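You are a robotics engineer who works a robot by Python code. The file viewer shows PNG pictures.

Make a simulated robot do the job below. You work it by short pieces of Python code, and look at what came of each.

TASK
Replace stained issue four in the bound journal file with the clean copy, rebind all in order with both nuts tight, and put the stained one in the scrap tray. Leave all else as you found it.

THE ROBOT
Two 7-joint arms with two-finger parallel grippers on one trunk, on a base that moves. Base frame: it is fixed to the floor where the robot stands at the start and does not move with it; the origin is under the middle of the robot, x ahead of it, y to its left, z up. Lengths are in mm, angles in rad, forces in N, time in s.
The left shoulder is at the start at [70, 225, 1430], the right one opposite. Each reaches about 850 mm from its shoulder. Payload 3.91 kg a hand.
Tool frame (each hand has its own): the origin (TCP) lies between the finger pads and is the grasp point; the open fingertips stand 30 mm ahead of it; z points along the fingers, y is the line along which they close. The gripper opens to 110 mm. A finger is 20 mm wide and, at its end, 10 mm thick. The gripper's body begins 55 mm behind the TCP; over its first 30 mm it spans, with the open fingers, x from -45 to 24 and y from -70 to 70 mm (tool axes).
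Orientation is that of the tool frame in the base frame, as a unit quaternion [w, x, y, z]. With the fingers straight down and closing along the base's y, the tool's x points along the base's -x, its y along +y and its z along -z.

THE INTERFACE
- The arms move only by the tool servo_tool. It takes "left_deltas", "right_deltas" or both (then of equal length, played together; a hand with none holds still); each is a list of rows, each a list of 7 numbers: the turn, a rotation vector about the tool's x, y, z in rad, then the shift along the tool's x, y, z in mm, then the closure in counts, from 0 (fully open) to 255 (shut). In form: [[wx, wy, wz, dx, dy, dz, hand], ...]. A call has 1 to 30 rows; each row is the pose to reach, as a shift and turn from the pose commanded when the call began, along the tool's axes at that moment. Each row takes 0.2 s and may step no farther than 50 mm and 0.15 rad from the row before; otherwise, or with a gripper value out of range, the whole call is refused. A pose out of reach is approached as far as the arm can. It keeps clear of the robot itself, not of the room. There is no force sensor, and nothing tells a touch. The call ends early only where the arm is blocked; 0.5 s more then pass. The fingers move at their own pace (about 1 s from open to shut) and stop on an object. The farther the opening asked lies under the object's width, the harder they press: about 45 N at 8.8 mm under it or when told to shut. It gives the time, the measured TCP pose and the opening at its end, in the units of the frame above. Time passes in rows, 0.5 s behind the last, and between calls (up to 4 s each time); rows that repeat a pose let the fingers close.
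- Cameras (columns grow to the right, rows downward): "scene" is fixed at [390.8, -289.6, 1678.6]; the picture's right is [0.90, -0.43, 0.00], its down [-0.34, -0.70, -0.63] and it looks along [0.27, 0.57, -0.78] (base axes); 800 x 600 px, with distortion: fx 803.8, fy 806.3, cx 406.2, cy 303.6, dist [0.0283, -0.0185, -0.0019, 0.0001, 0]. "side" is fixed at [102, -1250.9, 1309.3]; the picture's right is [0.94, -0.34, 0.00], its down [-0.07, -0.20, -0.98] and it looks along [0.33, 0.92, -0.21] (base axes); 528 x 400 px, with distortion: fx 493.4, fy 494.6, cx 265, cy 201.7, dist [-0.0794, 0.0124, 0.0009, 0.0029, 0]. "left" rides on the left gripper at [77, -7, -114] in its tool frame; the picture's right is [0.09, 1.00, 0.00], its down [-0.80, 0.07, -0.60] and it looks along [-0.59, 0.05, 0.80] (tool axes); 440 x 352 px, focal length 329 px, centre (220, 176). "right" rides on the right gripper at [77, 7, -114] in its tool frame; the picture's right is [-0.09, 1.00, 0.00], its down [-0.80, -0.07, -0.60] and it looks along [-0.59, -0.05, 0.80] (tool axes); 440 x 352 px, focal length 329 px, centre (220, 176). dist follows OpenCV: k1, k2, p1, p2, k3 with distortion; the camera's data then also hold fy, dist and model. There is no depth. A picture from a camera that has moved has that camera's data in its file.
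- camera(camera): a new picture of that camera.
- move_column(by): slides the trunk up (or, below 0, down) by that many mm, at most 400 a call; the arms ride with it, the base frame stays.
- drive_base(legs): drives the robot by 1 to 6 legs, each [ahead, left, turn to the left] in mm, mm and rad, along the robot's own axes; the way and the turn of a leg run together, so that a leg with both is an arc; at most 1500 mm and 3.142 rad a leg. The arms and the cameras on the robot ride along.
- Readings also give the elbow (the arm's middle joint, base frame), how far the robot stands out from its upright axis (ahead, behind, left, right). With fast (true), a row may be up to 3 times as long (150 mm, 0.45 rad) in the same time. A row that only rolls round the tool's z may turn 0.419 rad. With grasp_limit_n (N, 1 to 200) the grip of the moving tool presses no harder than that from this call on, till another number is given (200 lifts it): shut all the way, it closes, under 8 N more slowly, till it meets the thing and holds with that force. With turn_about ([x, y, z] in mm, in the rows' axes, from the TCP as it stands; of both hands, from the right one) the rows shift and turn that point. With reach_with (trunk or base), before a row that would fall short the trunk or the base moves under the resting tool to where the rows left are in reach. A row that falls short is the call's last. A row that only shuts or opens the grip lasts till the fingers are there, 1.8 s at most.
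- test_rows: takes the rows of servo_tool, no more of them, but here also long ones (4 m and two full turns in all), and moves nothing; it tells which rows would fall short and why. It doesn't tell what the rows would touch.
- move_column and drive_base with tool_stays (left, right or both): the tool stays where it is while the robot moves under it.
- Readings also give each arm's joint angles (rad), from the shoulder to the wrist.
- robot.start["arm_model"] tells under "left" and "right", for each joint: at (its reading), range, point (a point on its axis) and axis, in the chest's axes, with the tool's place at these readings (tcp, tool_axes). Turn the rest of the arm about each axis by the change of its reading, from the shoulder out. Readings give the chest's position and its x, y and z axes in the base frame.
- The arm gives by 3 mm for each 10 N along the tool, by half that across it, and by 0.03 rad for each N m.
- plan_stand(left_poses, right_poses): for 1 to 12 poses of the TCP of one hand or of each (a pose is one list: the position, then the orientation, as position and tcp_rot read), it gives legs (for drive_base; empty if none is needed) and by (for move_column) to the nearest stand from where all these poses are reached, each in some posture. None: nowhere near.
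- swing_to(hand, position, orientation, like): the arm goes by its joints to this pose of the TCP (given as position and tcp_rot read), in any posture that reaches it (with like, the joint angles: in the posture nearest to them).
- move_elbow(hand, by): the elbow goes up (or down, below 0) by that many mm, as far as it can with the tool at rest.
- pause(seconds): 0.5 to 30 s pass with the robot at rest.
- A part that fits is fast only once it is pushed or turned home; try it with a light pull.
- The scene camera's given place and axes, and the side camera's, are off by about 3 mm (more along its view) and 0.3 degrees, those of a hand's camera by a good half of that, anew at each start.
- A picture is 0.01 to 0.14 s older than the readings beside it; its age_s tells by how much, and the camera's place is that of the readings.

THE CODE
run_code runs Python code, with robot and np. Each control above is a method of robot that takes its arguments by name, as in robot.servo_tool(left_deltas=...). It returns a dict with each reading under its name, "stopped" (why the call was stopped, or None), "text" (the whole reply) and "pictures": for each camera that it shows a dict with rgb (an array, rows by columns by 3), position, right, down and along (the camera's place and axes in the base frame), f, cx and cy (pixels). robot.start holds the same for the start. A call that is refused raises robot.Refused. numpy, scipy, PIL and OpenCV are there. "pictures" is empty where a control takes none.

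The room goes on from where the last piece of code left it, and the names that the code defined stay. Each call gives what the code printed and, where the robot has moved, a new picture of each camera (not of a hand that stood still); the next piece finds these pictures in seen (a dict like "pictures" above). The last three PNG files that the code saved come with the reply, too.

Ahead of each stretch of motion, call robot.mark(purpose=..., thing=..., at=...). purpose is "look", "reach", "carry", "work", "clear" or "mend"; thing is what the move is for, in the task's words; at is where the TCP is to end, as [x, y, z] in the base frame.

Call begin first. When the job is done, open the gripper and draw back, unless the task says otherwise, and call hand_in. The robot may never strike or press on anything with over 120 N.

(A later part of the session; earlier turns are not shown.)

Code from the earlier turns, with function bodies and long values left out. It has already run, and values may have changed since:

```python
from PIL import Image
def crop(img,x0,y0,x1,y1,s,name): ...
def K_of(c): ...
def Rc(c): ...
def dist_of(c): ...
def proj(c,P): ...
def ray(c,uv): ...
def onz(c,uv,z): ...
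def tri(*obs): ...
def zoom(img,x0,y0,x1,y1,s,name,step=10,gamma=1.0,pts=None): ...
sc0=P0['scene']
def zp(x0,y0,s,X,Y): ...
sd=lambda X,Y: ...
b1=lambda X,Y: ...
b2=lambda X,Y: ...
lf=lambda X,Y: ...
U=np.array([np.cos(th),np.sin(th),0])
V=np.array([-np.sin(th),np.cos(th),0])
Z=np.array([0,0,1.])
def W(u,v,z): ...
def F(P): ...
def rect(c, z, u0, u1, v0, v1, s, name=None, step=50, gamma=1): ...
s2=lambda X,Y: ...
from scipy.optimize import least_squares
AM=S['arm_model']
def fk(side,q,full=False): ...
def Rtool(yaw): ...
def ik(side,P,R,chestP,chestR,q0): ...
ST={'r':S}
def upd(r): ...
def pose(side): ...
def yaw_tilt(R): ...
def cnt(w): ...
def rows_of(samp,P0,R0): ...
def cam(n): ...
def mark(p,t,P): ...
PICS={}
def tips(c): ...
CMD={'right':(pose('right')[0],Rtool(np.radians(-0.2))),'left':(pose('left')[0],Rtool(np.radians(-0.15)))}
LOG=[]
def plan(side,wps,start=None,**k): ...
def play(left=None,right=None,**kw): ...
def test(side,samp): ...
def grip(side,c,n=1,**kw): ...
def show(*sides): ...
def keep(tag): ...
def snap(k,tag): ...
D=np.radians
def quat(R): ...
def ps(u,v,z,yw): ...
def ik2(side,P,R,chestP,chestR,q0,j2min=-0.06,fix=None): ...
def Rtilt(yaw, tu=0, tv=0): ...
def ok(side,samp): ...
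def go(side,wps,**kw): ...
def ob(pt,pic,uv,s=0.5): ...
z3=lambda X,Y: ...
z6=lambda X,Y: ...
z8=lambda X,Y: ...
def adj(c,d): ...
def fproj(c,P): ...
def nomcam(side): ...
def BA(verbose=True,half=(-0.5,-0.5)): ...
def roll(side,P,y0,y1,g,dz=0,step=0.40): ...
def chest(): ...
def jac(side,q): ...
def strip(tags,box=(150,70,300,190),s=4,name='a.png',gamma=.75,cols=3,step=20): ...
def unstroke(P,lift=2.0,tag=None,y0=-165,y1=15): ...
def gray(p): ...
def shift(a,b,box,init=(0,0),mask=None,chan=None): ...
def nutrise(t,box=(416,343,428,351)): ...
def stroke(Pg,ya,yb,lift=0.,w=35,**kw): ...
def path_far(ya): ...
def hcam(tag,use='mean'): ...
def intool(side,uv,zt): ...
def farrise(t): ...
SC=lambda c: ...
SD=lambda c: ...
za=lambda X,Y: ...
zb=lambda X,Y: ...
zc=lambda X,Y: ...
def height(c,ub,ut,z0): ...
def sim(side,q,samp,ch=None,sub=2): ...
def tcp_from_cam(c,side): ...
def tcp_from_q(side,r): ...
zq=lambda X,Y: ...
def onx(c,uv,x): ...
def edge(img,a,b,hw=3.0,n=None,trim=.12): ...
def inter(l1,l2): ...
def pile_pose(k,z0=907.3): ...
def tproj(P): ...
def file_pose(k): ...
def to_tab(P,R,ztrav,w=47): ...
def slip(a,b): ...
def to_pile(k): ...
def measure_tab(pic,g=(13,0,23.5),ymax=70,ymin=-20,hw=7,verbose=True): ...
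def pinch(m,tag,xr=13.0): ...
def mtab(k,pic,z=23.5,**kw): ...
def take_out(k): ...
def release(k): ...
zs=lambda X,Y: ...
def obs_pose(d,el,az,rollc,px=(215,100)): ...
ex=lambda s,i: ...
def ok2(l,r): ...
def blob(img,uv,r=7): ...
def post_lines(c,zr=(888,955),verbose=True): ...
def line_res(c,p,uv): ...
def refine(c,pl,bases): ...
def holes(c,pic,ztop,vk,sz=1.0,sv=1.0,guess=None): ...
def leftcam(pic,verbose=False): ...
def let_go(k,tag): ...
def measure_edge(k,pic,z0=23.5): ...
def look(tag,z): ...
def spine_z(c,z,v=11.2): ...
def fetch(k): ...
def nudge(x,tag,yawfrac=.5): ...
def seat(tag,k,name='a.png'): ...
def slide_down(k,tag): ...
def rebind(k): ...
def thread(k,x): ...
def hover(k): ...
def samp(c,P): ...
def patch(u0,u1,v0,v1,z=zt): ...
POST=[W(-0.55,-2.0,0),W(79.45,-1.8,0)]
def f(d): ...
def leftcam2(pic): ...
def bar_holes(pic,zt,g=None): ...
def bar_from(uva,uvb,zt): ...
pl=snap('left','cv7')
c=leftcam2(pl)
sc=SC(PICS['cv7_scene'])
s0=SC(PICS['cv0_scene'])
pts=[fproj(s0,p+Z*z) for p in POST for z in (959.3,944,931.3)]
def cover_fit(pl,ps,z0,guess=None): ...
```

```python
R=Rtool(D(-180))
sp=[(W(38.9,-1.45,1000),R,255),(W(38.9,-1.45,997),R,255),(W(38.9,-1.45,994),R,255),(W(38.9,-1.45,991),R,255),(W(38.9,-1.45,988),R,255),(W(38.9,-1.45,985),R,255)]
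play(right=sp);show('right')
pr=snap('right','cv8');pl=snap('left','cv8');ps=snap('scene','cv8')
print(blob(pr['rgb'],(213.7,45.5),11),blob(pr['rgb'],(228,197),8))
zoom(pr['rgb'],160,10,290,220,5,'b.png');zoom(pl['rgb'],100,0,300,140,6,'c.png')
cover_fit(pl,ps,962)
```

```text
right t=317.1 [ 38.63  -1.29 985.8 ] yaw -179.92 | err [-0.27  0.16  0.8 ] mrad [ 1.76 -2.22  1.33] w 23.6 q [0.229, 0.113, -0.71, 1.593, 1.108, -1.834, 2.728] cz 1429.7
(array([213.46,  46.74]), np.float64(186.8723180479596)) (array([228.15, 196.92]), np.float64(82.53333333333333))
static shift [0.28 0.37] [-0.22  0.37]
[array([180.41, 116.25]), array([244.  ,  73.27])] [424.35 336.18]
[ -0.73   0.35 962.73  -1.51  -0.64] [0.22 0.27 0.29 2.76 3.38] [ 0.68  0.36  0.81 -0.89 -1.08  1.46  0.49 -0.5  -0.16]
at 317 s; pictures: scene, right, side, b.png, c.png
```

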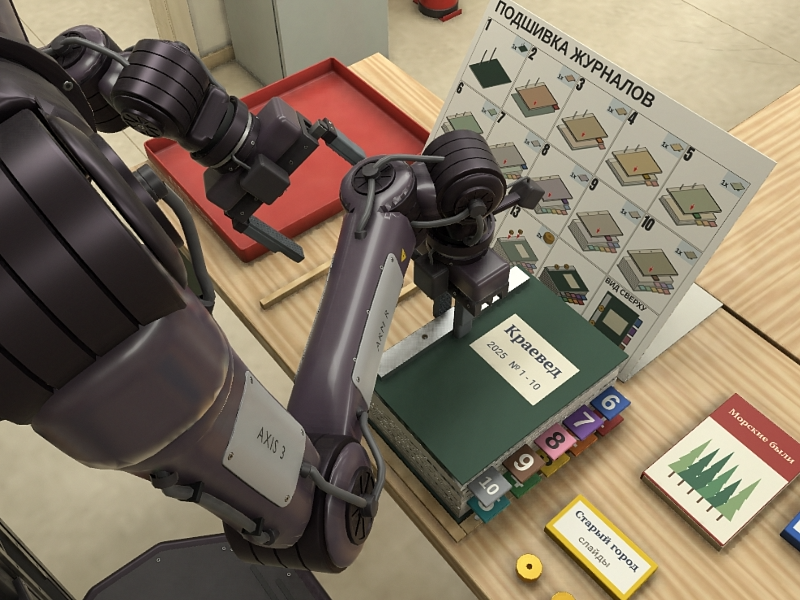

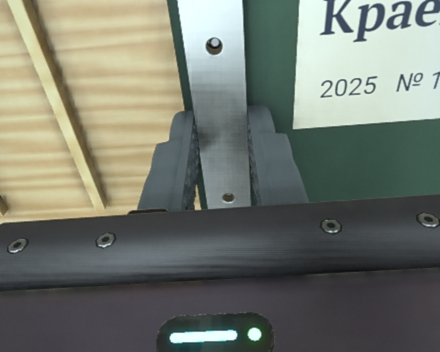

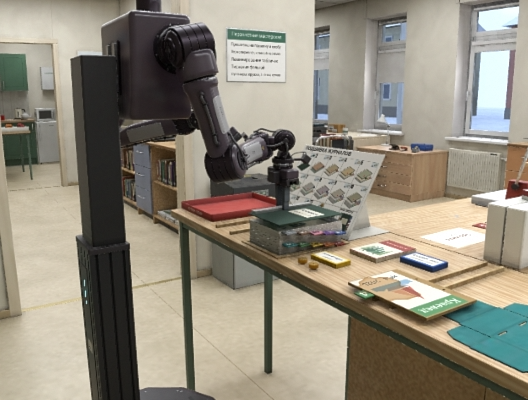

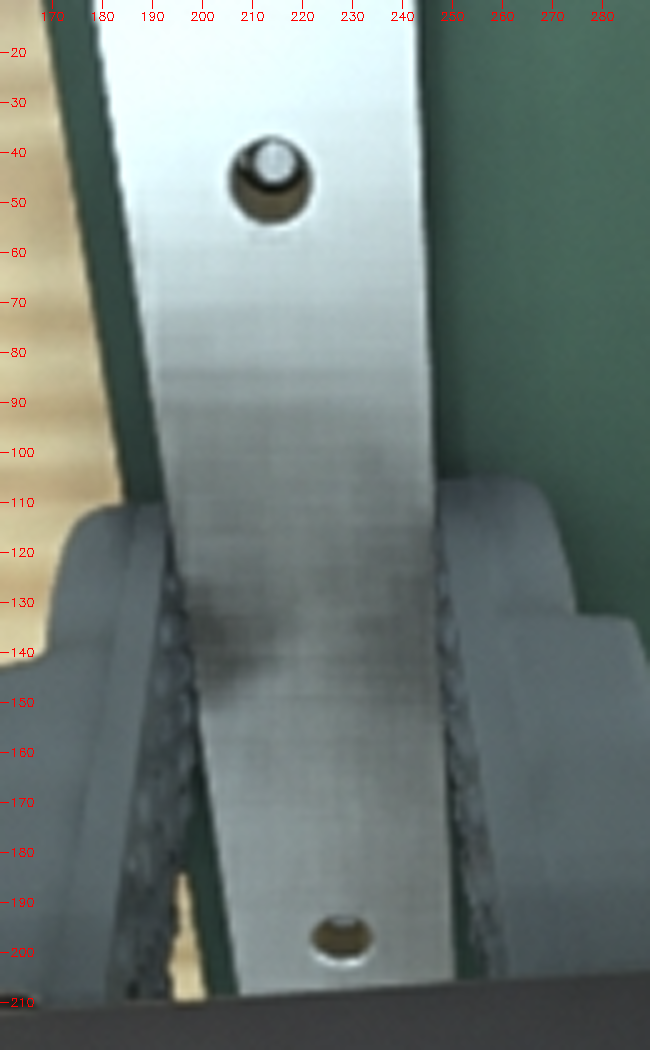

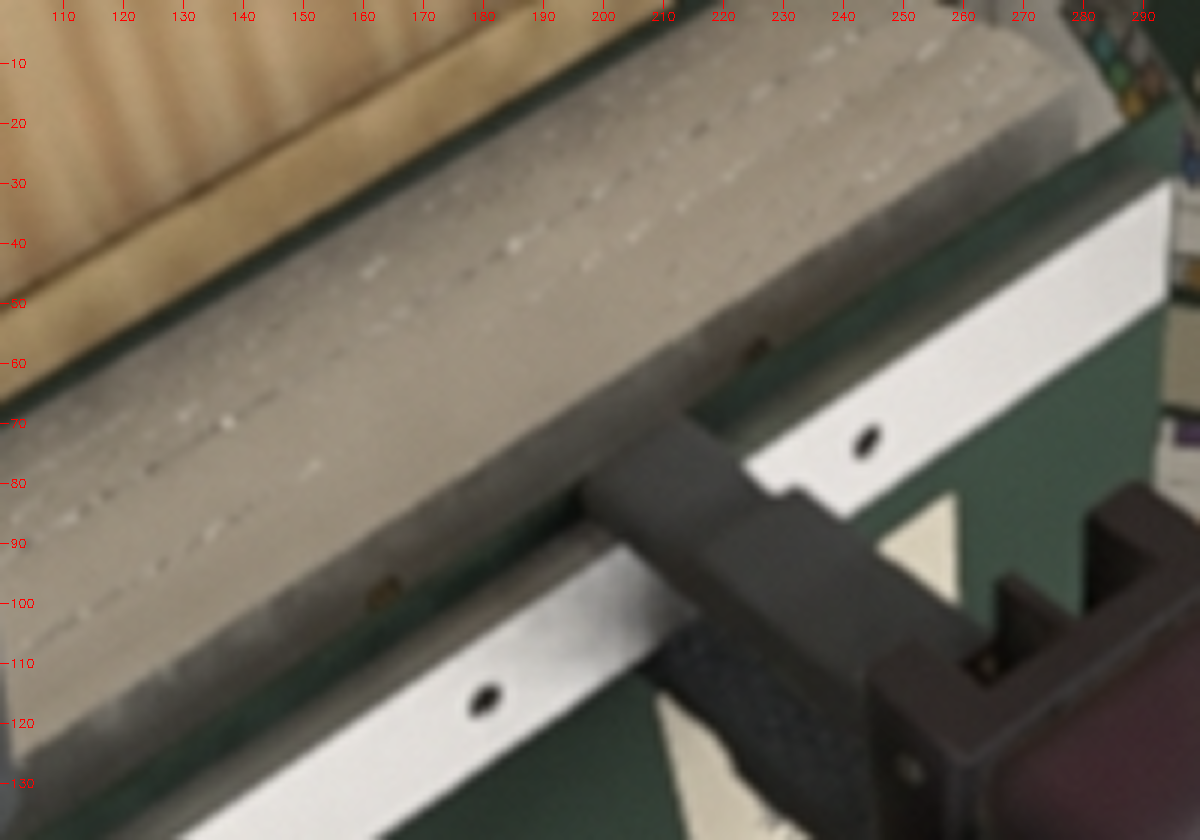

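```python
sp=[(W(39.55,-1.75,z),R,255) for z in (983.5,980.5,977.5,974.5,971.5,969,967.2)]
play(right=sp);show('right')
pr=snap('right','cv9');pl=snap('left','cv9');ps=snap('scene','cv9')
zoom(pr['rgb'],160,10,290,220,5,'b.png');zoom(pl['rgb'],100,0,300,140,6,'c.png');zoom(ps['rgb'],380,290,500,380,9,'a.png')
```

```text
right t=318.6 [ 39.23  -4.   968.9 ] yaw 179.96 | err [-0.32 -2.25  1.7 ] mrad [ 1.99 -0.23 -0.66] w 23.6 q [0.197, 0.063, -0.66, 1.543, 1.107, -1.763, 2.679] cz 1429.7
at 319 s; pictures: scene, right, side, b.png, c.png, a.png
```

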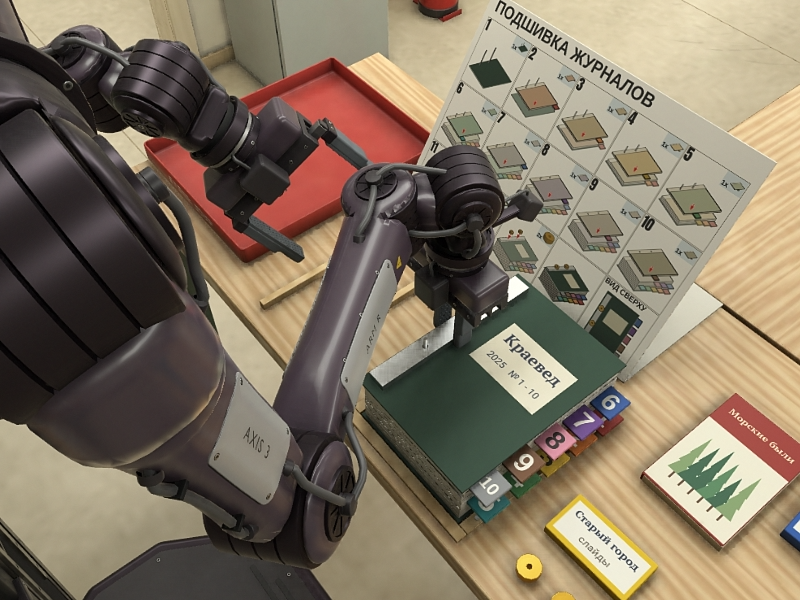

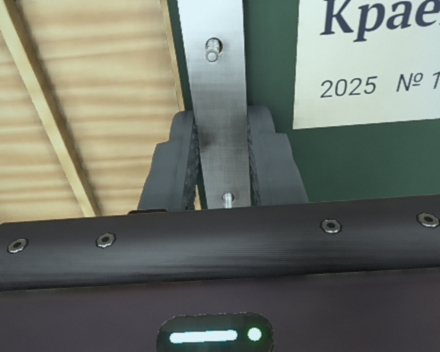

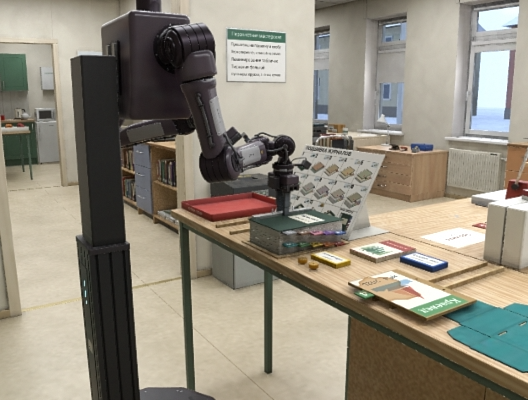

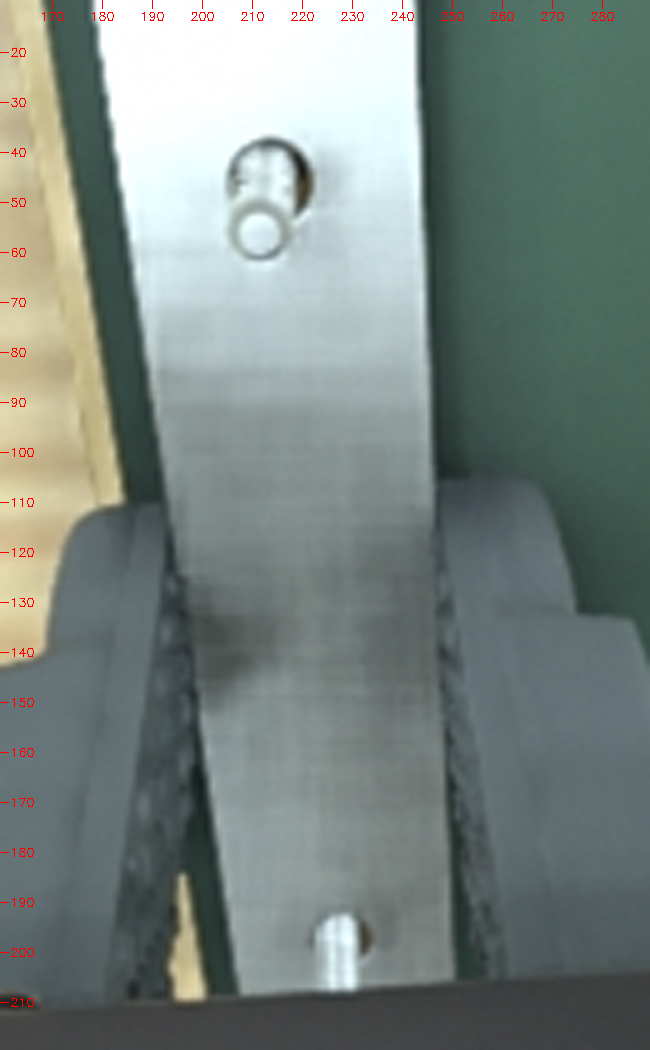

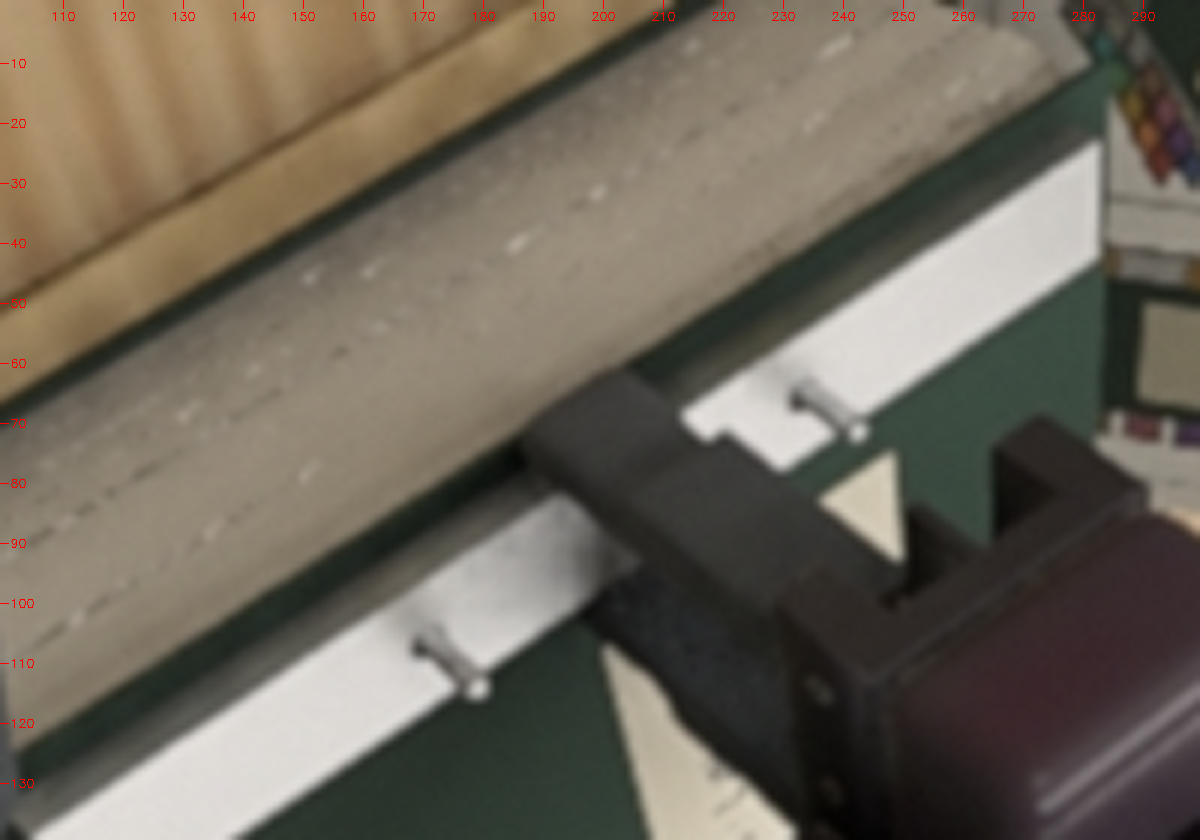

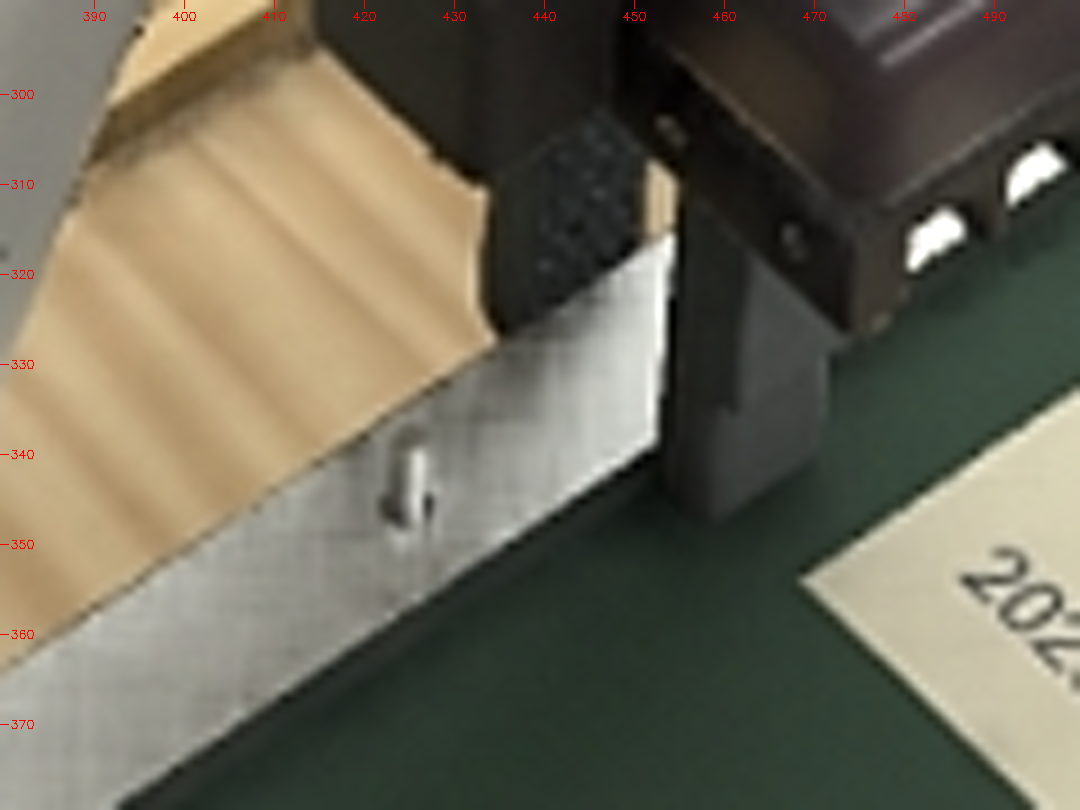

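```python
print(shift(sc0,ps,(500,350,560,400)),shift(sc0,ps,(520,380,560,415)),shift(sc0,ps,(372,370,400,392)))
for t,c,r in LOG[:60]:
    if t>110: break
    print('%.1f'%t,F(c['right'][0][0]),'%.0f'%np.degrees(yaw_tilt(c['right'][0][1])[0]),F(c['right'][1][0]),'%.1f'%np.degrees(yaw_tilt(c['right'][1][1])[0]),r['right_gripper_width'],r['right_joint angles'],r['robot x, y, heading'],r['chest position'][2],r['stopped'])
```

```text
(array([ 0.39, -0.33]), 9.6) (array([ 0.38, -0.25]), 3.4) (array([-0.12, -0.29]), 14.7)
6.1 [  -2.   -1. 1022.] -100 [ -11.82  -20.95 1028.4 ] -88.4 47.6 [0.234, -0.113, -0.756, 1.583, 0.279, -1.843, 2.026] [233.8, 11.3, 0.229] 1430.4 None
11.9 [  -2.    0. 1002.] -135 [  -2.28   -1.83 1002.  ] -134.9 47.6 [0.016, 0.136, -0.576, 1.855, 0.522, -1.827, 2.423] [225.1, 175.7, 0.224] 1430.6 None
13.3 [ -0.4  -0.2 979.5] -165 [ -1.25  -2.27 978.8 ] -164.9 41.7 [0.037, 0.136, -0.627, 1.773, 0.737, -1.772, 2.777] [225.0, 175.7, 0.224] 1430.6 None
14.5 [ -0.4  -0.2 979.5] -165 [ -1.42  -2.54 979.1 ] -164.9 25.0 [0.038, 0.14, -0.63, 1.773, 0.737, -1.775, 2.779] [225.1, 175.7, 0.224] 1430.2 None
16.7 [ -0.4  -0.2 979.5] 15 [  0.71  -0.48 979.2 ] 15.5 23.9 [-0.082, -0.082, -0.209, 1.798, -0.562, -1.754, 0.485] [225.1, 175.7, 0.224] 1429.6 None
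17.8 [ -0.4  -0.2 979.5] 15 [ -0.98   1.05 979.7 ] 14.9 35.8 [-0.08, -0.08, -0.215, 1.794, -0.557, -1.754, 0.492] [225.0, 175.7, 0.224] 1430.2 None
20.0 [ -0.4  -0.2 979.5] -165 [  0.38  -1.01 979.2 ] -165.2 35.8 [0.04, 0.136, -0.63, 1.772, 0.728, -1.775, 2.793] [225.0, 175.7, 0.224] 1430.2 None
20.9 [ -0.4  -0.2 979.5] -165 [ -0.42  -1.34 980.9 ] -164.9 24.1 [0.04, 0.138, -0.628, 1.773, 0.724, -1.777, 2.787] [225.1, 175.7, 0.224] 1430.2 None
23.1 [ -0.4  -0.2 981.5] 15 [ -0.95  -1.42 981.3 ] 15.2 24.3 [-0.084, -0.079, -0.215, 1.801, -0.553, -1.758, 0.482] [225.1, 175.7, 0.224] 1429.1 None
24.0 [ -0.4  -0.2 981.5] 15 [ -1.71  -1.14 981.3 ] 15.1 35.8 [-0.082, -0.082, -0.215, 1.801, -0.55, -1.763, 0.482] [225.0, 175.7, 0.224] 1429.2 None
26.2 [ -0.4  -0.2 979.9] -165 [ -1.28  -1.96 980.3 ] -165.5 35.8 [0.038, 0.138, -0.628, 1.777, 0.719, -1.775, 2.803] [225.1, 175.7, 0.224] 1429.5 None
27.1 [ -0.4  -0.2 979.9] -165 [ -0.36  -1.97 980.1 ] -165.0 24.1 [0.04, 0.138, -0.628, 1.773, 0.714, -1.775, 2.798] [225.1, 175.7, 0.224] 1429.5 None
29.3 [ -0.4  -0.2 981.9] 15 [ -1.43  -1.72 979.7 ] 15.1 24.1 [-0.08, -0.082, -0.209, 1.796, -0.555, -1.759, 0.48] [225.0, 175.7, 0.224] 1429.7 None
30.0 [ -0.4  -0.2 981.9] 15 [  0.14  -1.57 982.1 ] 15.1 36.1 [-0.079, -0.086, -0.209, 1.796, -0.553, -1.765, 0.478] [225.1, 175.7, 0.224] 1430.3 None
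32.2 [ -0.4  -0.2 980.3] -165 [ -0.88  -1.13 981.8 ] -165.2 36.1 [0.042, 0.138, -0.634, 1.775, 0.747, -1.775, 2.777] [225.0, 175.7, 0.224] 1430.1 None
32.9 [ -0.4  -0.2 980.3] -165 [ -0.58  -2.02 981.8 ] -165.1 23.9 [0.044, 0.141, -0.635, 1.775, 0.745, -1.777, 2.779] [225.1, 175.7, 0.224] 1429.2 None
35.1 [ -0.4  -0.2 982.3] 15 [ -1.31  -1.64 980.8 ] 15.2 24.0 [-0.08, -0.086, -0.208, 1.798, -0.562, -1.761, 0.483] [225.0, 175.7, 0.224] 1430.7 None
40.6 [ -0.4  -0.2 983.1] 15 [ -0.66  -1.49 981.2 ] 15.4 24.0 [-0.082, -0.079, -0.218, 1.801, -0.538, -1.763, 0.469] [225.1, 175.7, 0.224] 1431.0 None
46.3 [ -0.4  -0.2 983.5] 15 [ -1.42  -2.54 982.5 ] 15.5 24.0 [-0.082, -0.075, -0.223, 1.805, -0.511, -1.763, 0.447] [225.0, 175.7, 0.224] 1430.0 None
51.9 [ -0.4  -0.2 983.9] 15 [ -1.52  -2.52 982.8 ] 15.2 24.0 [-0.084, -0.084, -0.213, 1.803, -0.555, -1.763, 0.48] [225.0, 175.6, 0.224] 1430.5 None
57.6 [ -0.4  -0.2 984.3] 15 [ -0.96  -2.34 982.5 ] 15.2 24.0 [-0.082, -0.073, -0.227, 1.805, -0.499, -1.763, 0.442] [225.0, 175.7, 0.224] 1430.2 None
63.0 [ -0.4  -0.2 984.7] 15 [  0.26   0.25 985.1 ] 15.2 24.0 [-0.082, -0.082, -0.222, 1.813, -0.52, -1.77, 0.457] [225.1, 175.7, 0.224] 1429.3 None
67.6 [ -60.  -240.   892.3] -105 [ -59.81 -240.49  894.  ] -104.7 24.0 [-0.258, -0.105, 0.316, 1.759, 0.213, -1.484, 1.278] [225.0, 175.7, 0.224] 1430.5 None
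68.6 [ -60.  -240.   892.3] -105 [ -59.77 -239.89  893.7 ] -105.4 42.0 [-0.257, -0.103, 0.312, 1.758, 0.218, -1.485, 1.285] [225.1, 175.7, 0.224] 1430.5 None
72.1 [ 79.6  -0.  997.5] 165 [ 80.32   0.81 997.2 ] 165.3 42.0 [0.33, 0.038, -0.641, 1.461, 1.031, -1.836, 2.985] [225.0, 175.7, 0.224] 1430.2 None
72.9 [ 79.47  -2.42 979.5 ] 165 [ 80.    -1.89 980.1 ] 165.3 42.0 [0.314, 0.005, -0.611, 1.408, 1.094, -1.778, 2.896] [225.1, 175.7, 0.224] 1429.9 None
76.0 [ 79.47  -2.42 979.5 ] 15 [ 80.12  -2.22 980.5 ] 15.4 24.4 [0.169, -0.103, -0.182, 1.529, -0.469, -1.724, 0.387] [225.1, 175.7, 0.224] 1429.5 None
82.3 [ 79.47  -2.42 980.47] 15 [ 80.27  -2.46 980.9 ] 15.4 25.6 [0.169, -0.096, -0.199, 1.529, -0.401, -1.726, 0.339] [225.0, 175.7, 0.224] 1429.8 None
88.6 [ 79.47  -2.42 980.94] 15 [ 79.54  -2.09 980.6 ] 15.2 25.6 [0.168, -0.099, -0.187, 1.531, -0.447, -1.723, 0.374] [225.1, 175.7, 0.224] 1430.1 None
94.6 [ 79.47  -2.42 981.41] 15 [ 79.88  -1.96 981.8 ] 15.1 23.8 [0.168, -0.098, -0.192, 1.534, -0.419, -1.724, 0.351] [225.1, 175.8, 0.224] 1430.1 None
100.4 [ 79.47  -2.42 981.88] 15 [ 79.64  -2.52 982.2 ] 15.1 25.4 [0.169, -0.096, -0.202, 1.536, -0.393, -1.733, 0.333] [225.0, 175.7, 0.224] 1429.3 None
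106.5 [ 79.47  -2.42 982.35] 15 [ 80.05  -2.52 982.1 ] 15.1 25.7 [0.166, -0.098, -0.194, 1.538, -0.41, -1.726, 0.346] [225.0, 175.7, 0.224] 1430.2 None
at 319 s; pictures: none, as the robot has not moved
```

```python
r=ST['r']
for k in ["right joints allow a turn about the tool's z of",'trunk travel left (down, up)','stands out','left_elbow','right_elbow','left_joint angles','robot x, y, heading']: print(k,r[k])
print(F(np.array(r['left_elbow'])),AM['left']['range'],AM['right']['range'])
sc=SC(ps)
rect(sc,875.5,-120,60,-340,-170,5,'a.png',step=20)
for nm,(u,v) in dict(n1=(-60.9,-241),n2=(-60,-290)).items():
    uv=fproj(sc,W(u,v,875.5));print(nm,uv)
b=blob(sc['rgb'],fproj(sc,W(-60.9,-241,875.5)),5);print(b,F(onz(sc,b[0],875.5)))
Pl=W(-50,290,1130);Rl=CMD['left'][1]
spl=plan('left',[dict(P=Pl,v=24)],acc=.3);test('left',spl)
print(sim('left',r['left_joint angles'],spl)[-1])
P0,R0=CMD['right'];Rn=Rtool(D(-105));Pn=W(-60.9,-241,893.3)
spr=[(P0,R0,cnt(42))]+plan('right',[dict(P=P0+Z*10,v=10,g=cnt(42)),dict(P=np.r_[P0[:2],1004],b=22,v=24),dict(P=np.r_[Pn[:2],1004],R=Rn,b=45,v=40),dict(P=Pn+Z*22,v=28)])
print(np.array([np.r_[F(s[0]),np.degrees(yaw_tilt(s[1])[0])] for s in spr]))
test('right',spr);print(sim('right',r['right_joint angles'],spr)[-1])
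```

```text
right joints allow a turn about the tool's z of [0.524, -3.491]
trunk travel left (down, up) [-925.0, 15.0]
stands out [545.0, 265.0, 440.0, 300.0]
left_elbow [162.0, 531.9, 1171.0]
right_elbow [417.1, -19.4, 1138.6]
left_joint angles [-0.248, 0.517, -0.574, 2.379, -0.332, -1.127, -0.757]
robot x, y, heading [225.1, 175.7, 0.224]
[-381.39  453.18 1171.  ] [[-1.15192, 2.96706], [-0.40143, 2.56563], [-2.56563, 2.56563], [0.03491, 2.51327], [-1.46608, 1.46608], [-2.00713, 2.00713], [-3.00197, 3.00197]] [[-1.15192, 2.96706], [-0.40143, 2.56563], [-2.56563, 2.56563], [0.03491, 2.51327], [-1.46608, 1.46608], [-2.00713, 2.00713], [-3.00197, 3.00197]]
n1 [528.78 566.08]
n2 [564.51 603.94]
(array([528.83, 566.08]), np.float64(27.362514688601646)) [ -60.86 -241.03  875.5 ]
every row is in reach
[-0.47  0.48  0.39  2.48 -1.35 -0.6  -0.25  0.  ]
[[  39.55   -1.75  967.2  -180.  ]
 [  39.55   -1.75  974.6  -180.  ]
 [  39.55   -1.75  989.73 -180.  ]
 [  35.74  -10.83 1002.53 -177.85]
 [  27.48  -30.51 1004.   -170.99]
 [  17.94  -53.23 1004.   -163.86]
 [   8.4   -75.95 1004.   -156.74]
 [  -1.14  -98.67 1004.   -149.62]
 [ -10.68 -121.39 1004.   -142.5 ]
 [ -20.22 -144.11 1004.   -135.37]
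 [ -29.76 -166.83 1004.   -128.25]
 [ -39.3  -189.55 1004.   -121.13]
 [ -48.43 -211.29 1002.94 -114.01]
 [ -55.09 -227.16  995.97 -107.01]
 [ -59.85 -238.5   978.39 -105.  ]
 [ -60.9  -241.    951.88 -105.  ]
 [ -60.9  -241.    925.86 -105.  ]
 [ -60.9  -241.    915.3  -105.  ]]
every row is in reach
[-0.22 -0.07  0.21  1.78  0.73 -1.54  0.88  0.  ]
at 319 s; pictures: scene, side, a.png
```

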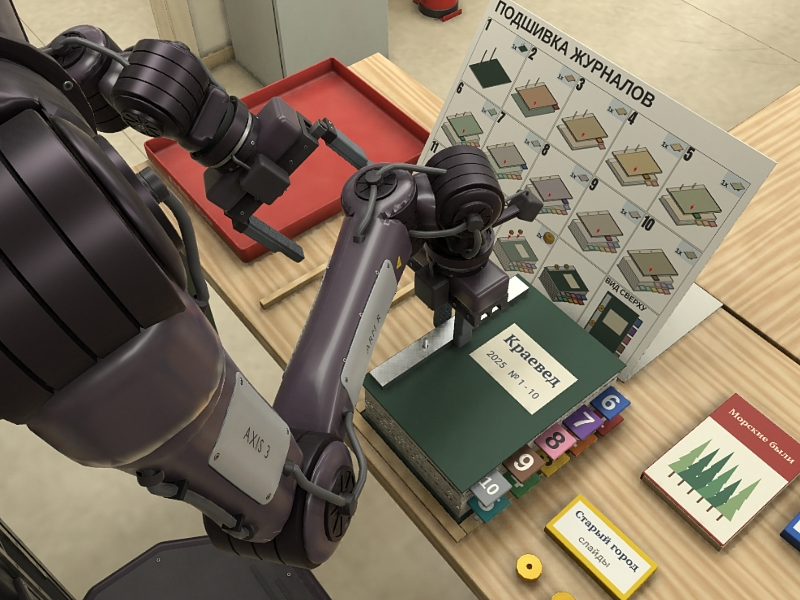

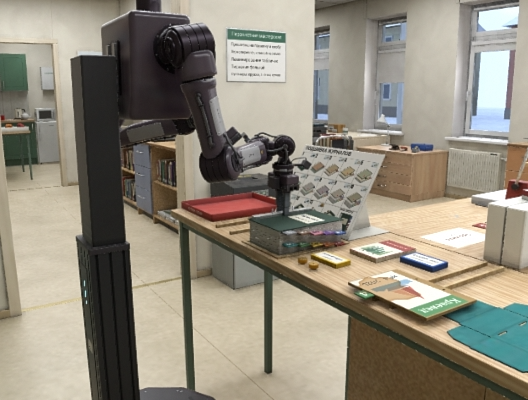

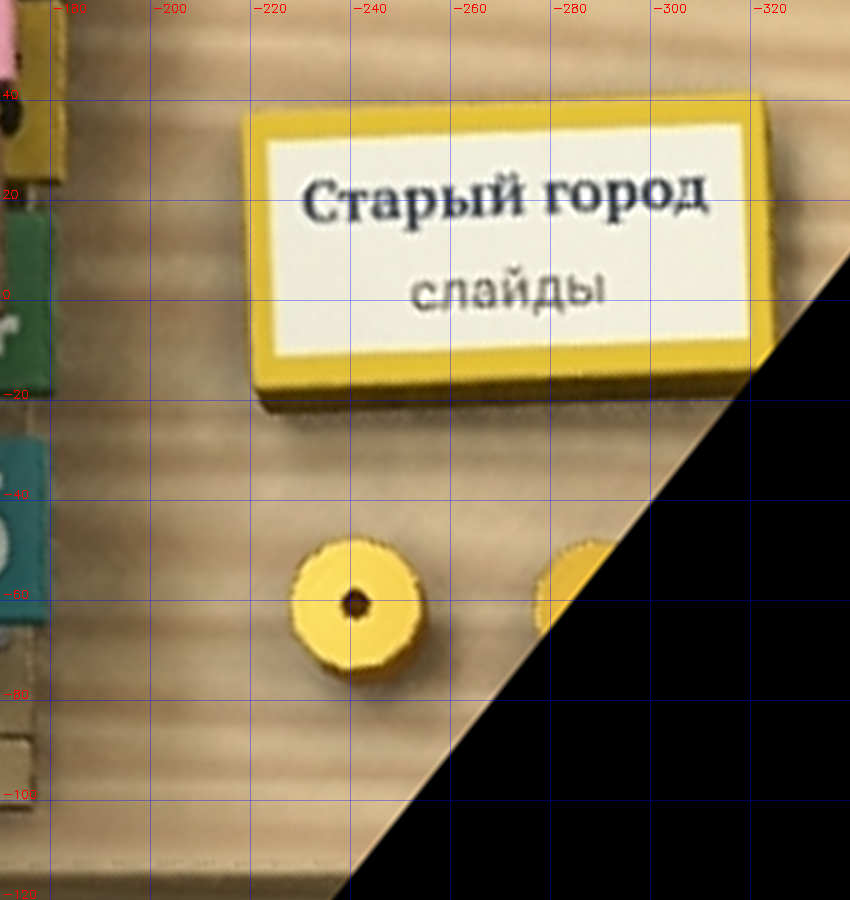

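```python
Pl=W(10,300,1120)
spl=plan('left',[dict(P=Pl,v=20)],acc=.3)
print(sim('left',r['left_joint angles'],spl)[-1],len(spl))
assert ok2(spl,spr)
mark('clear','cover of the journal file',np.r_[P0[:2],1004])
play(right=spr[:1])
show('right')
mark('reach','nut of the near post',Pn)
play(right=spr[1:],left=spl);show()
pr=snap('right','nt0');ps=snap('scene','nt0');pl=snap('left','nt0')
print(shift(sc0,ps,(500,350,560,400)),shift(sc0,ps,(520,380,560,415)),shift(sc0,ps,(372,370,400,392)))
zoom(pr['rgb'],150,40,290,210,6,'b.png')
```

```text
[-0.21  0.42  0.3   2.26 -1.44 -0.67 -0.29  0.  ] 12
every row is in reach
right t=319.6 [ 39.59  -2.44 967.5 ] yaw 179.96 | err [ 0.04 -0.69  0.3 ] mrad [ 1.99 -0.23 -0.66] w 42.4 q [0.197, 0.059, -0.656, 1.539, 1.107, -1.761, 2.677] cz 1429.7
left t=324.0 [   8.74  301.52 1120.1 ] yaw -114.02 | err [-1.26  1.52  0.1 ] mrad [ 1.53 -0.18 -3.27] w 109.9 q [-0.302, 0.693, 0.216, 2.307, -1.201, -0.559, -0.211] cz 1429.8
right t=324.0 [ -61.92 -240.72  915.4 ] yaw -105.36 | err [-1.02  0.28  0.1 ] mrad [ 2.74 -0.69 -6.22] w 42.4 q [-0.234, -0.08, 0.218, 1.794, 0.735, -1.539, 0.867] cz 1429.8
(array([-0.13,  0.31]), 13.8) (array([0.21, 0.24]), 18.3) (array([-0.26,  0.19]), 3.5)
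at 324 s; pictures: scene, right, left, side, b.png
```

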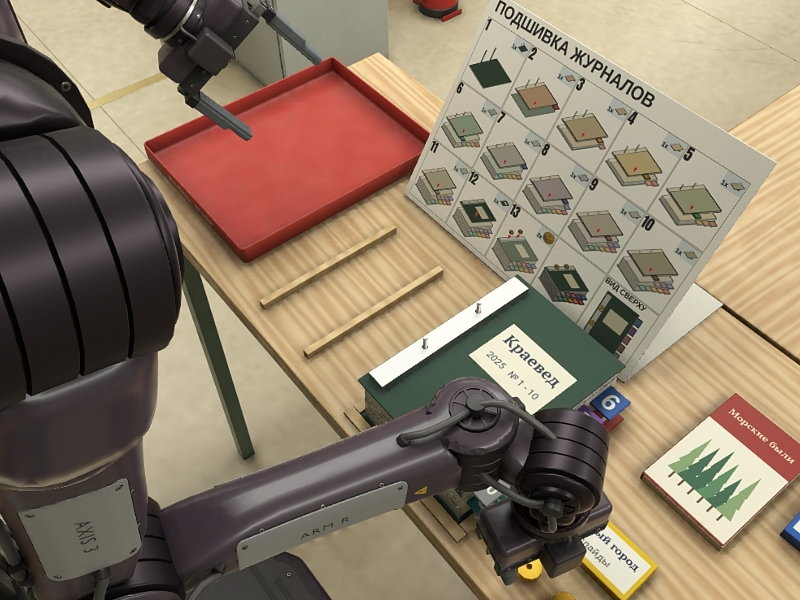

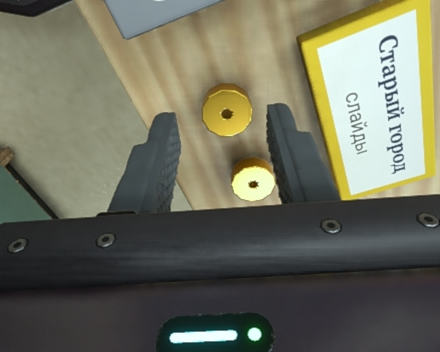

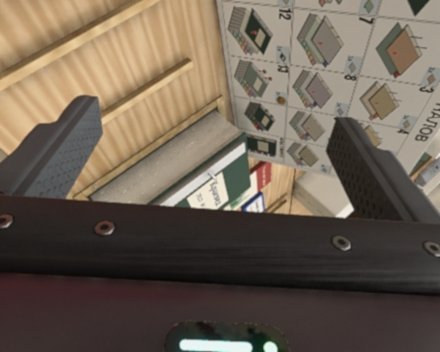

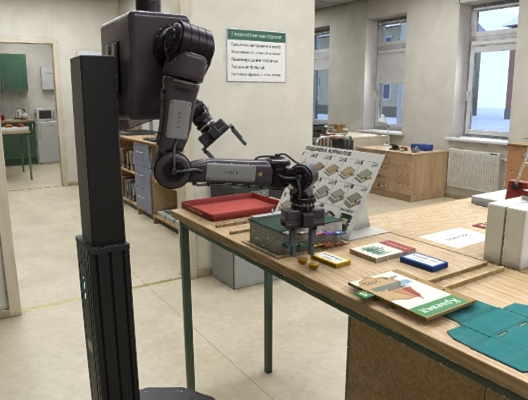

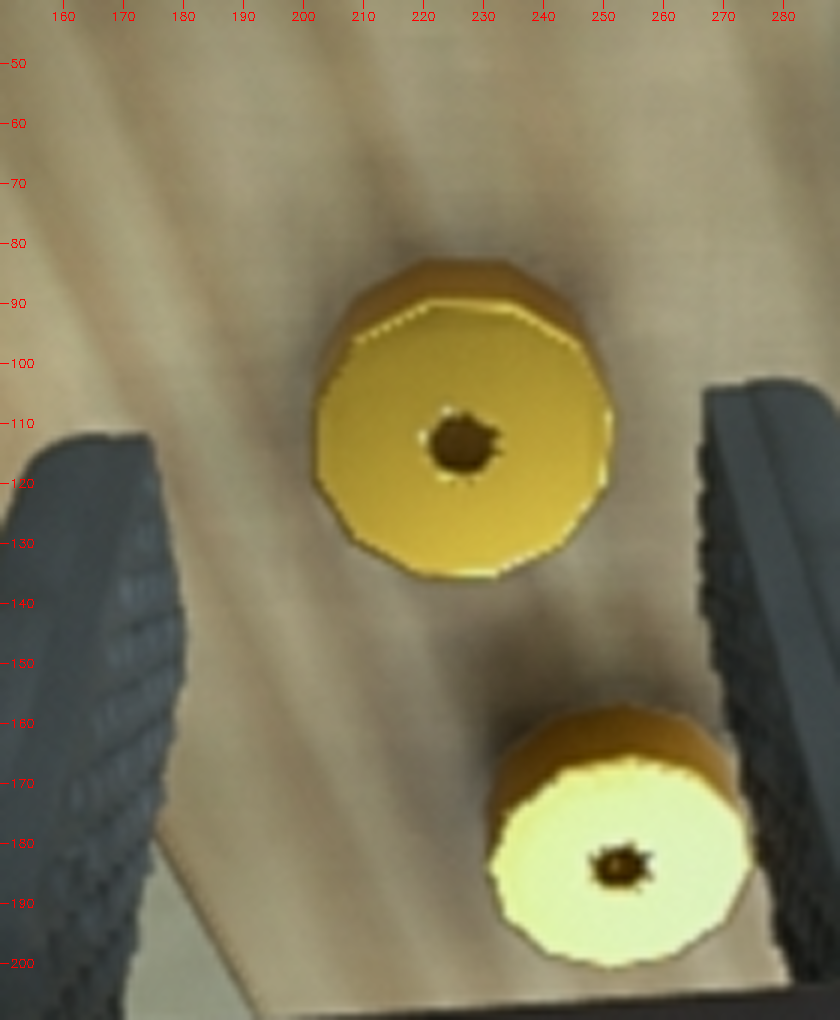

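```python
def nutfit(pic,uv0,zt,name=None):
    # fit the hole of the nut's top by its dark blob, and the outline by edges
    b=blob(pic['rgb'],uv0,9);p=intool('right',b[0],zt);print('hole',b,p);return p
p=nutfit(pr,(226.5,113.5),39.9)
p2=nutfit(pr,(252.5,184),39.9)
P,R=pose('right');print(F(P+R@p),F(P+R@p2))
pts=[tproj(p+13.2*np.array([np.cos(a),np.sin(a),0])) for a in np.radians(np.arange(15,375,30))]
zoom(pr['rgb'],190,70,265,150,11,'b.png',pts=pts)
print([k for k in PICS if k.endswith('right')][:30])
```

```text
hole (array([226.62, 113.52]), np.float64(94.5626168224299)) [ 2.28  2.57 39.9 ]
hole (array([252.97, 184.06]), np.float64(59.94603174603174)) [-44.73  14.7   39.9 ]
[ -58.81 -239.09  875.51] [ -59.56 -287.64  875.37]
['a_right', 'b_right', 'c_right', 'd_right', 'e_right', 'f_right', 'g_right', 'g2_right', 'h0_right', 'h1_right', 'i0_right', 'i1_right', 'j0_right', 'j1_right', 'k5_right', 'k6_right', 'k7_right', 'k8_right', 'k9_right', 'k_right', 'l_right', 'm_right', 'm1_right', 'n1_right', 'n2_right', 'n3_right', 'n4_right', 'n5_right', 'n6_right', 'n7_right']
at 324 s; pictures: b.png
```

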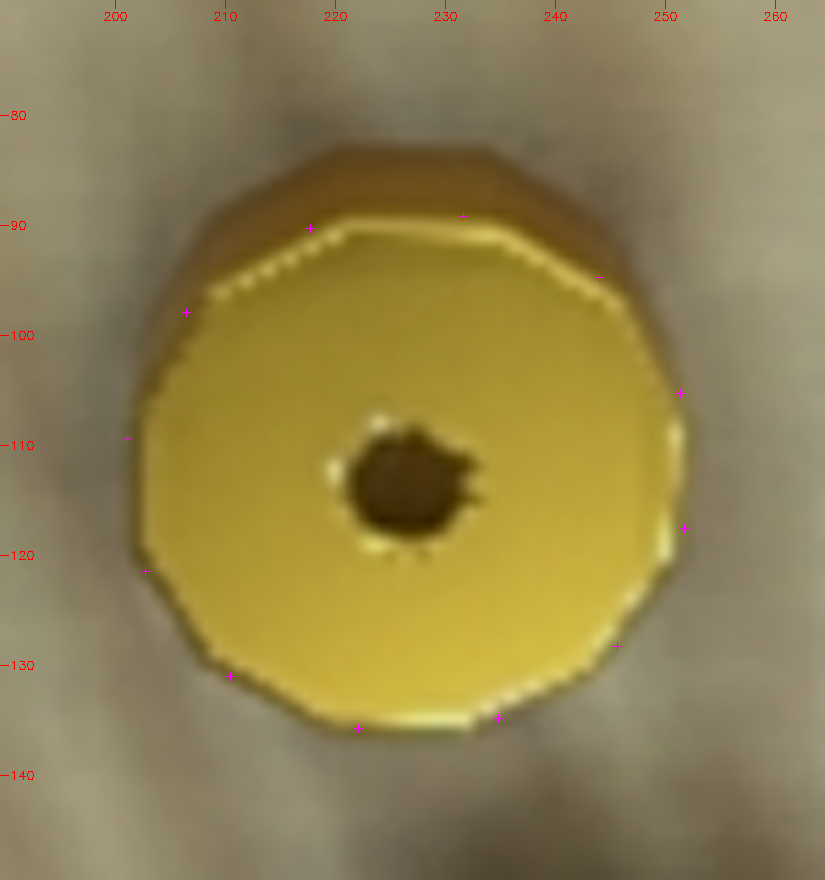

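```python
Pn=W(-59.6,-239.5,894.0);Rn=Rtool(D(-112))
sp=plan('right',[dict(P=Pn+Z*12,R=Rn,v=10,g=cnt(38),b=4),dict(P=Pn,v=7)])
play(right=sp);show('right')
pr=snap('right','nt1');p=nutfit(pr,(222,137),19.0)
pts=[tproj(p+13.2*np.array([np.cos(a),np.sin(a),0])) for a in np.radians(np.arange(15,375,30))]
zoom(pr['rgb'],170,85,275,185,9,'b.png',pts=pts)
```

```text
right t=325.4 [ -60.69 -238.13  894.3 ] yaw -112.01 | err [-1.09  1.37  0.3 ] mrad [ 1.78  0.92 -0.17] w 38.3 q [-0.197, -0.131, 0.255, 1.721, 0.763, -1.468, 0.916] cz 1429.8
hole (array([225.62, 136.88]), np.float64(108.91764705882352)) [ 0.58  1.63 19.  ]
at 325 s; pictures: scene, right, side, b.png
```

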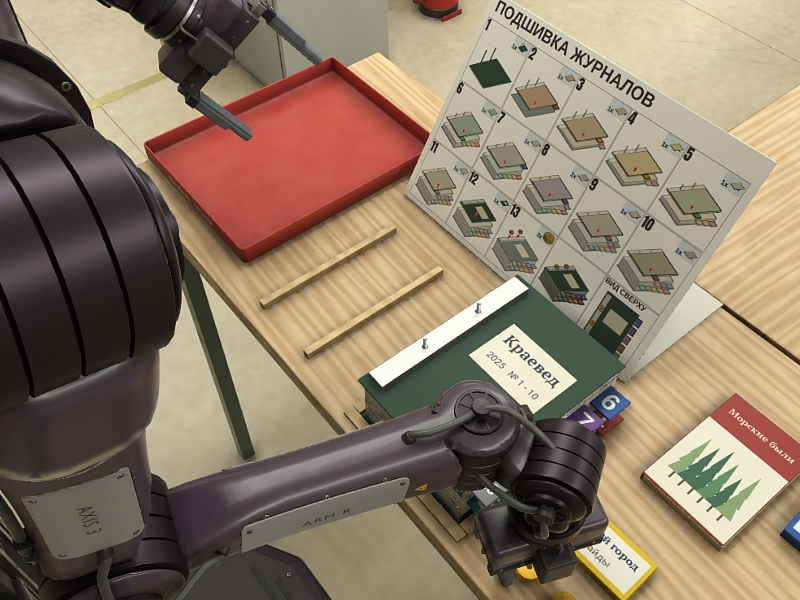

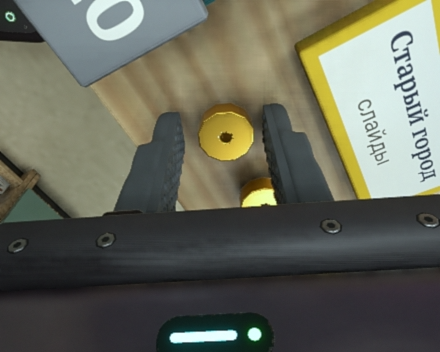

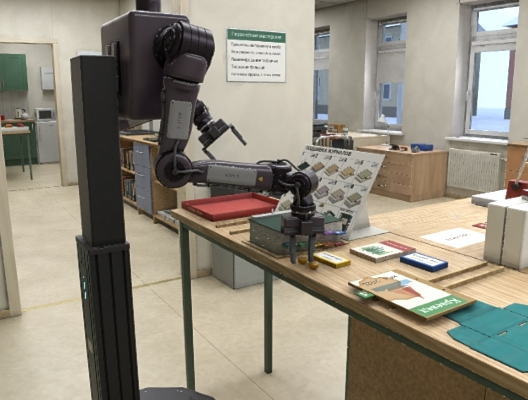

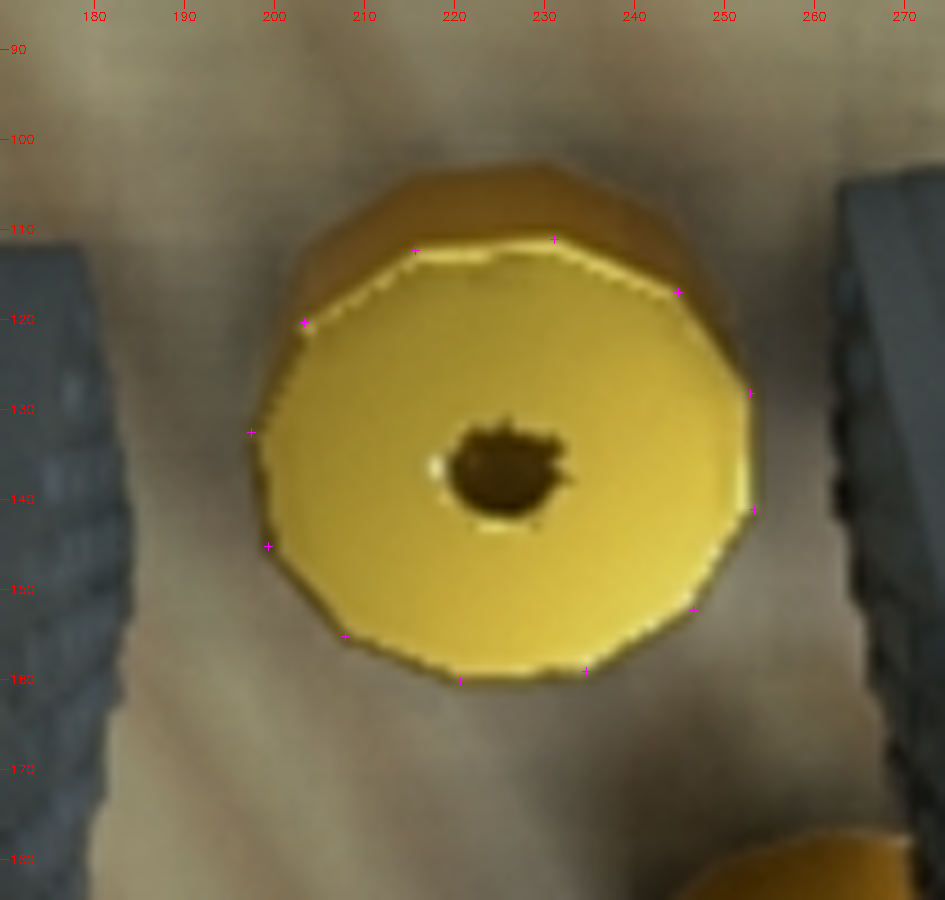

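```python
P0,R0=CMD['right']
play(right=[(P0+R0@np.array([.4,1.0,0]),R0,255)]);show('right')
pr=snap('right','nt2');p=nutfit(pr,(222,137),19.0)
assert 23<ST['r']['right_gripper_width']<26.5
P0,R0=CMD['right'];Rh=Rtool(D(-15));Ph=W(-0.55,-2.0,1031)
sp=plan('right',[dict(P=np.r_[P0[:2],1031],v=36,b=50),dict(P=Ph,R=Rh,v=36,wr=.14)],acc=.4)
print(np.array([np.r_[F(s[0]),np.degrees(yaw_tilt(s[1])[0])] for s in sp]))
print(sim('right',ST['r']['right_joint angles'],sp)[-1]);test('right',sp)
```

```text
right t=326.6 [ -59.34 -239.78  893.8 ] yaw -112.01 | err [-0.81 -0.28 -0.2 ] mrad [ 0.86  2.7  -0.17] w 24.1 q [-0.194, -0.127, 0.253, 1.716, 0.763, -1.468, 0.916] cz 1429.8
hole (array([222.34, 137.32]), np.float64(105.93836805555557)) [ 0.48  0.09 19.  ]
[[ -58.52 -239.5   902.39 -112.  ]
 [ -58.52 -239.5   927.53 -112.  ]
 [ -58.52 -239.5   963.32 -112.  ]
 [ -58.04 -237.53  999.12 -112.  ]
 [ -54.64 -223.61 1021.84 -109.15]
 [ -51.42 -210.41 1028.44 -101.13]
 [ -47.23 -193.24 1030.97  -93.12]
 [ -42.45 -173.65 1031.    -85.11]
 [ -37.66 -154.03 1031.    -77.09]
 [ -32.87 -134.41 1031.    -69.08]
 [ -28.08 -114.79 1031.    -61.07]
 [ -23.29  -95.17 1031.    -53.05]
 [ -18.5   -75.55 1031.    -45.04]
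 [ -13.71  -55.93 1031.    -37.03]
 [  -8.92  -36.31 1031.    -29.01]
 [  -4.38  -17.68 1031.    -21.41]
 [  -1.51   -5.94 1031.    -16.61]
 [  -0.55   -2.   1031.    -15.  ]]
[ 0.02  0.09 -0.49  1.91  0.28 -1.89  0.48  0.  ]
every row is in reach
at 327 s; pictures: scene, right, side
```

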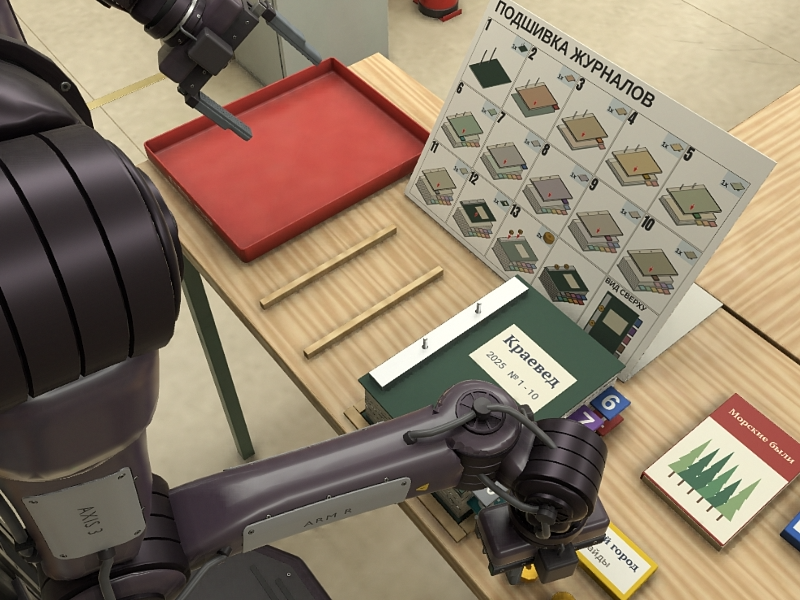

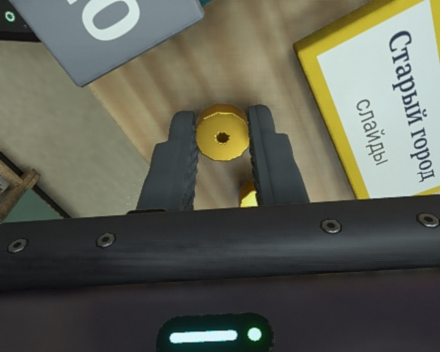

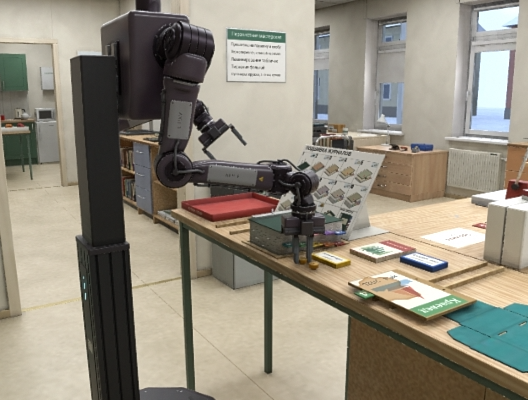

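```python
Rh=Rtool(D(-35));Ph=W(-0.55,-2.0,1031)
sp=plan('right',[dict(P=np.r_[P0[:2],1031],v=36,b=50),dict(P=Ph,R=Rh,v=34,wr=.14)],acc=.35)
ok('right',sp);mark('carry','nut of the near post',W(-0.55,-2,982.5))
play(right=sp);show('right')
pr=snap('right','nt3');ps=snap('scene','nt3');p=nutfit(pr,(222,137),19.0)
P,R=pose('right')
pts=[tproj(R.T@(POST[0]+Z*z-P)) for z in (959.3,944)]
zoom(pr['rgb'],170,50,275,175,8,'b.png',pts=pts)
Image.fromarray(pr['rgb']).resize((1320,1056),Image.BICUBIC).save('c.png')
```

```text
right t=330.2 [  -0.45   -2.77 1029.  ] yaw -34.93 | err [ 0.1  -0.77 -2.  ] mrad [-1.64 -3.65  1.3 ] w 24.1 q [0.017, 0.124, -0.531, 1.92, 0.372, -1.888, 0.784] cz 1430.2
hole (array([222.35, 137.26]), np.float64(99.76304347826087)) [ 0.52  0.1  19.  ]
at 330 s; pictures: scene, right, side, b.png, c.png
```

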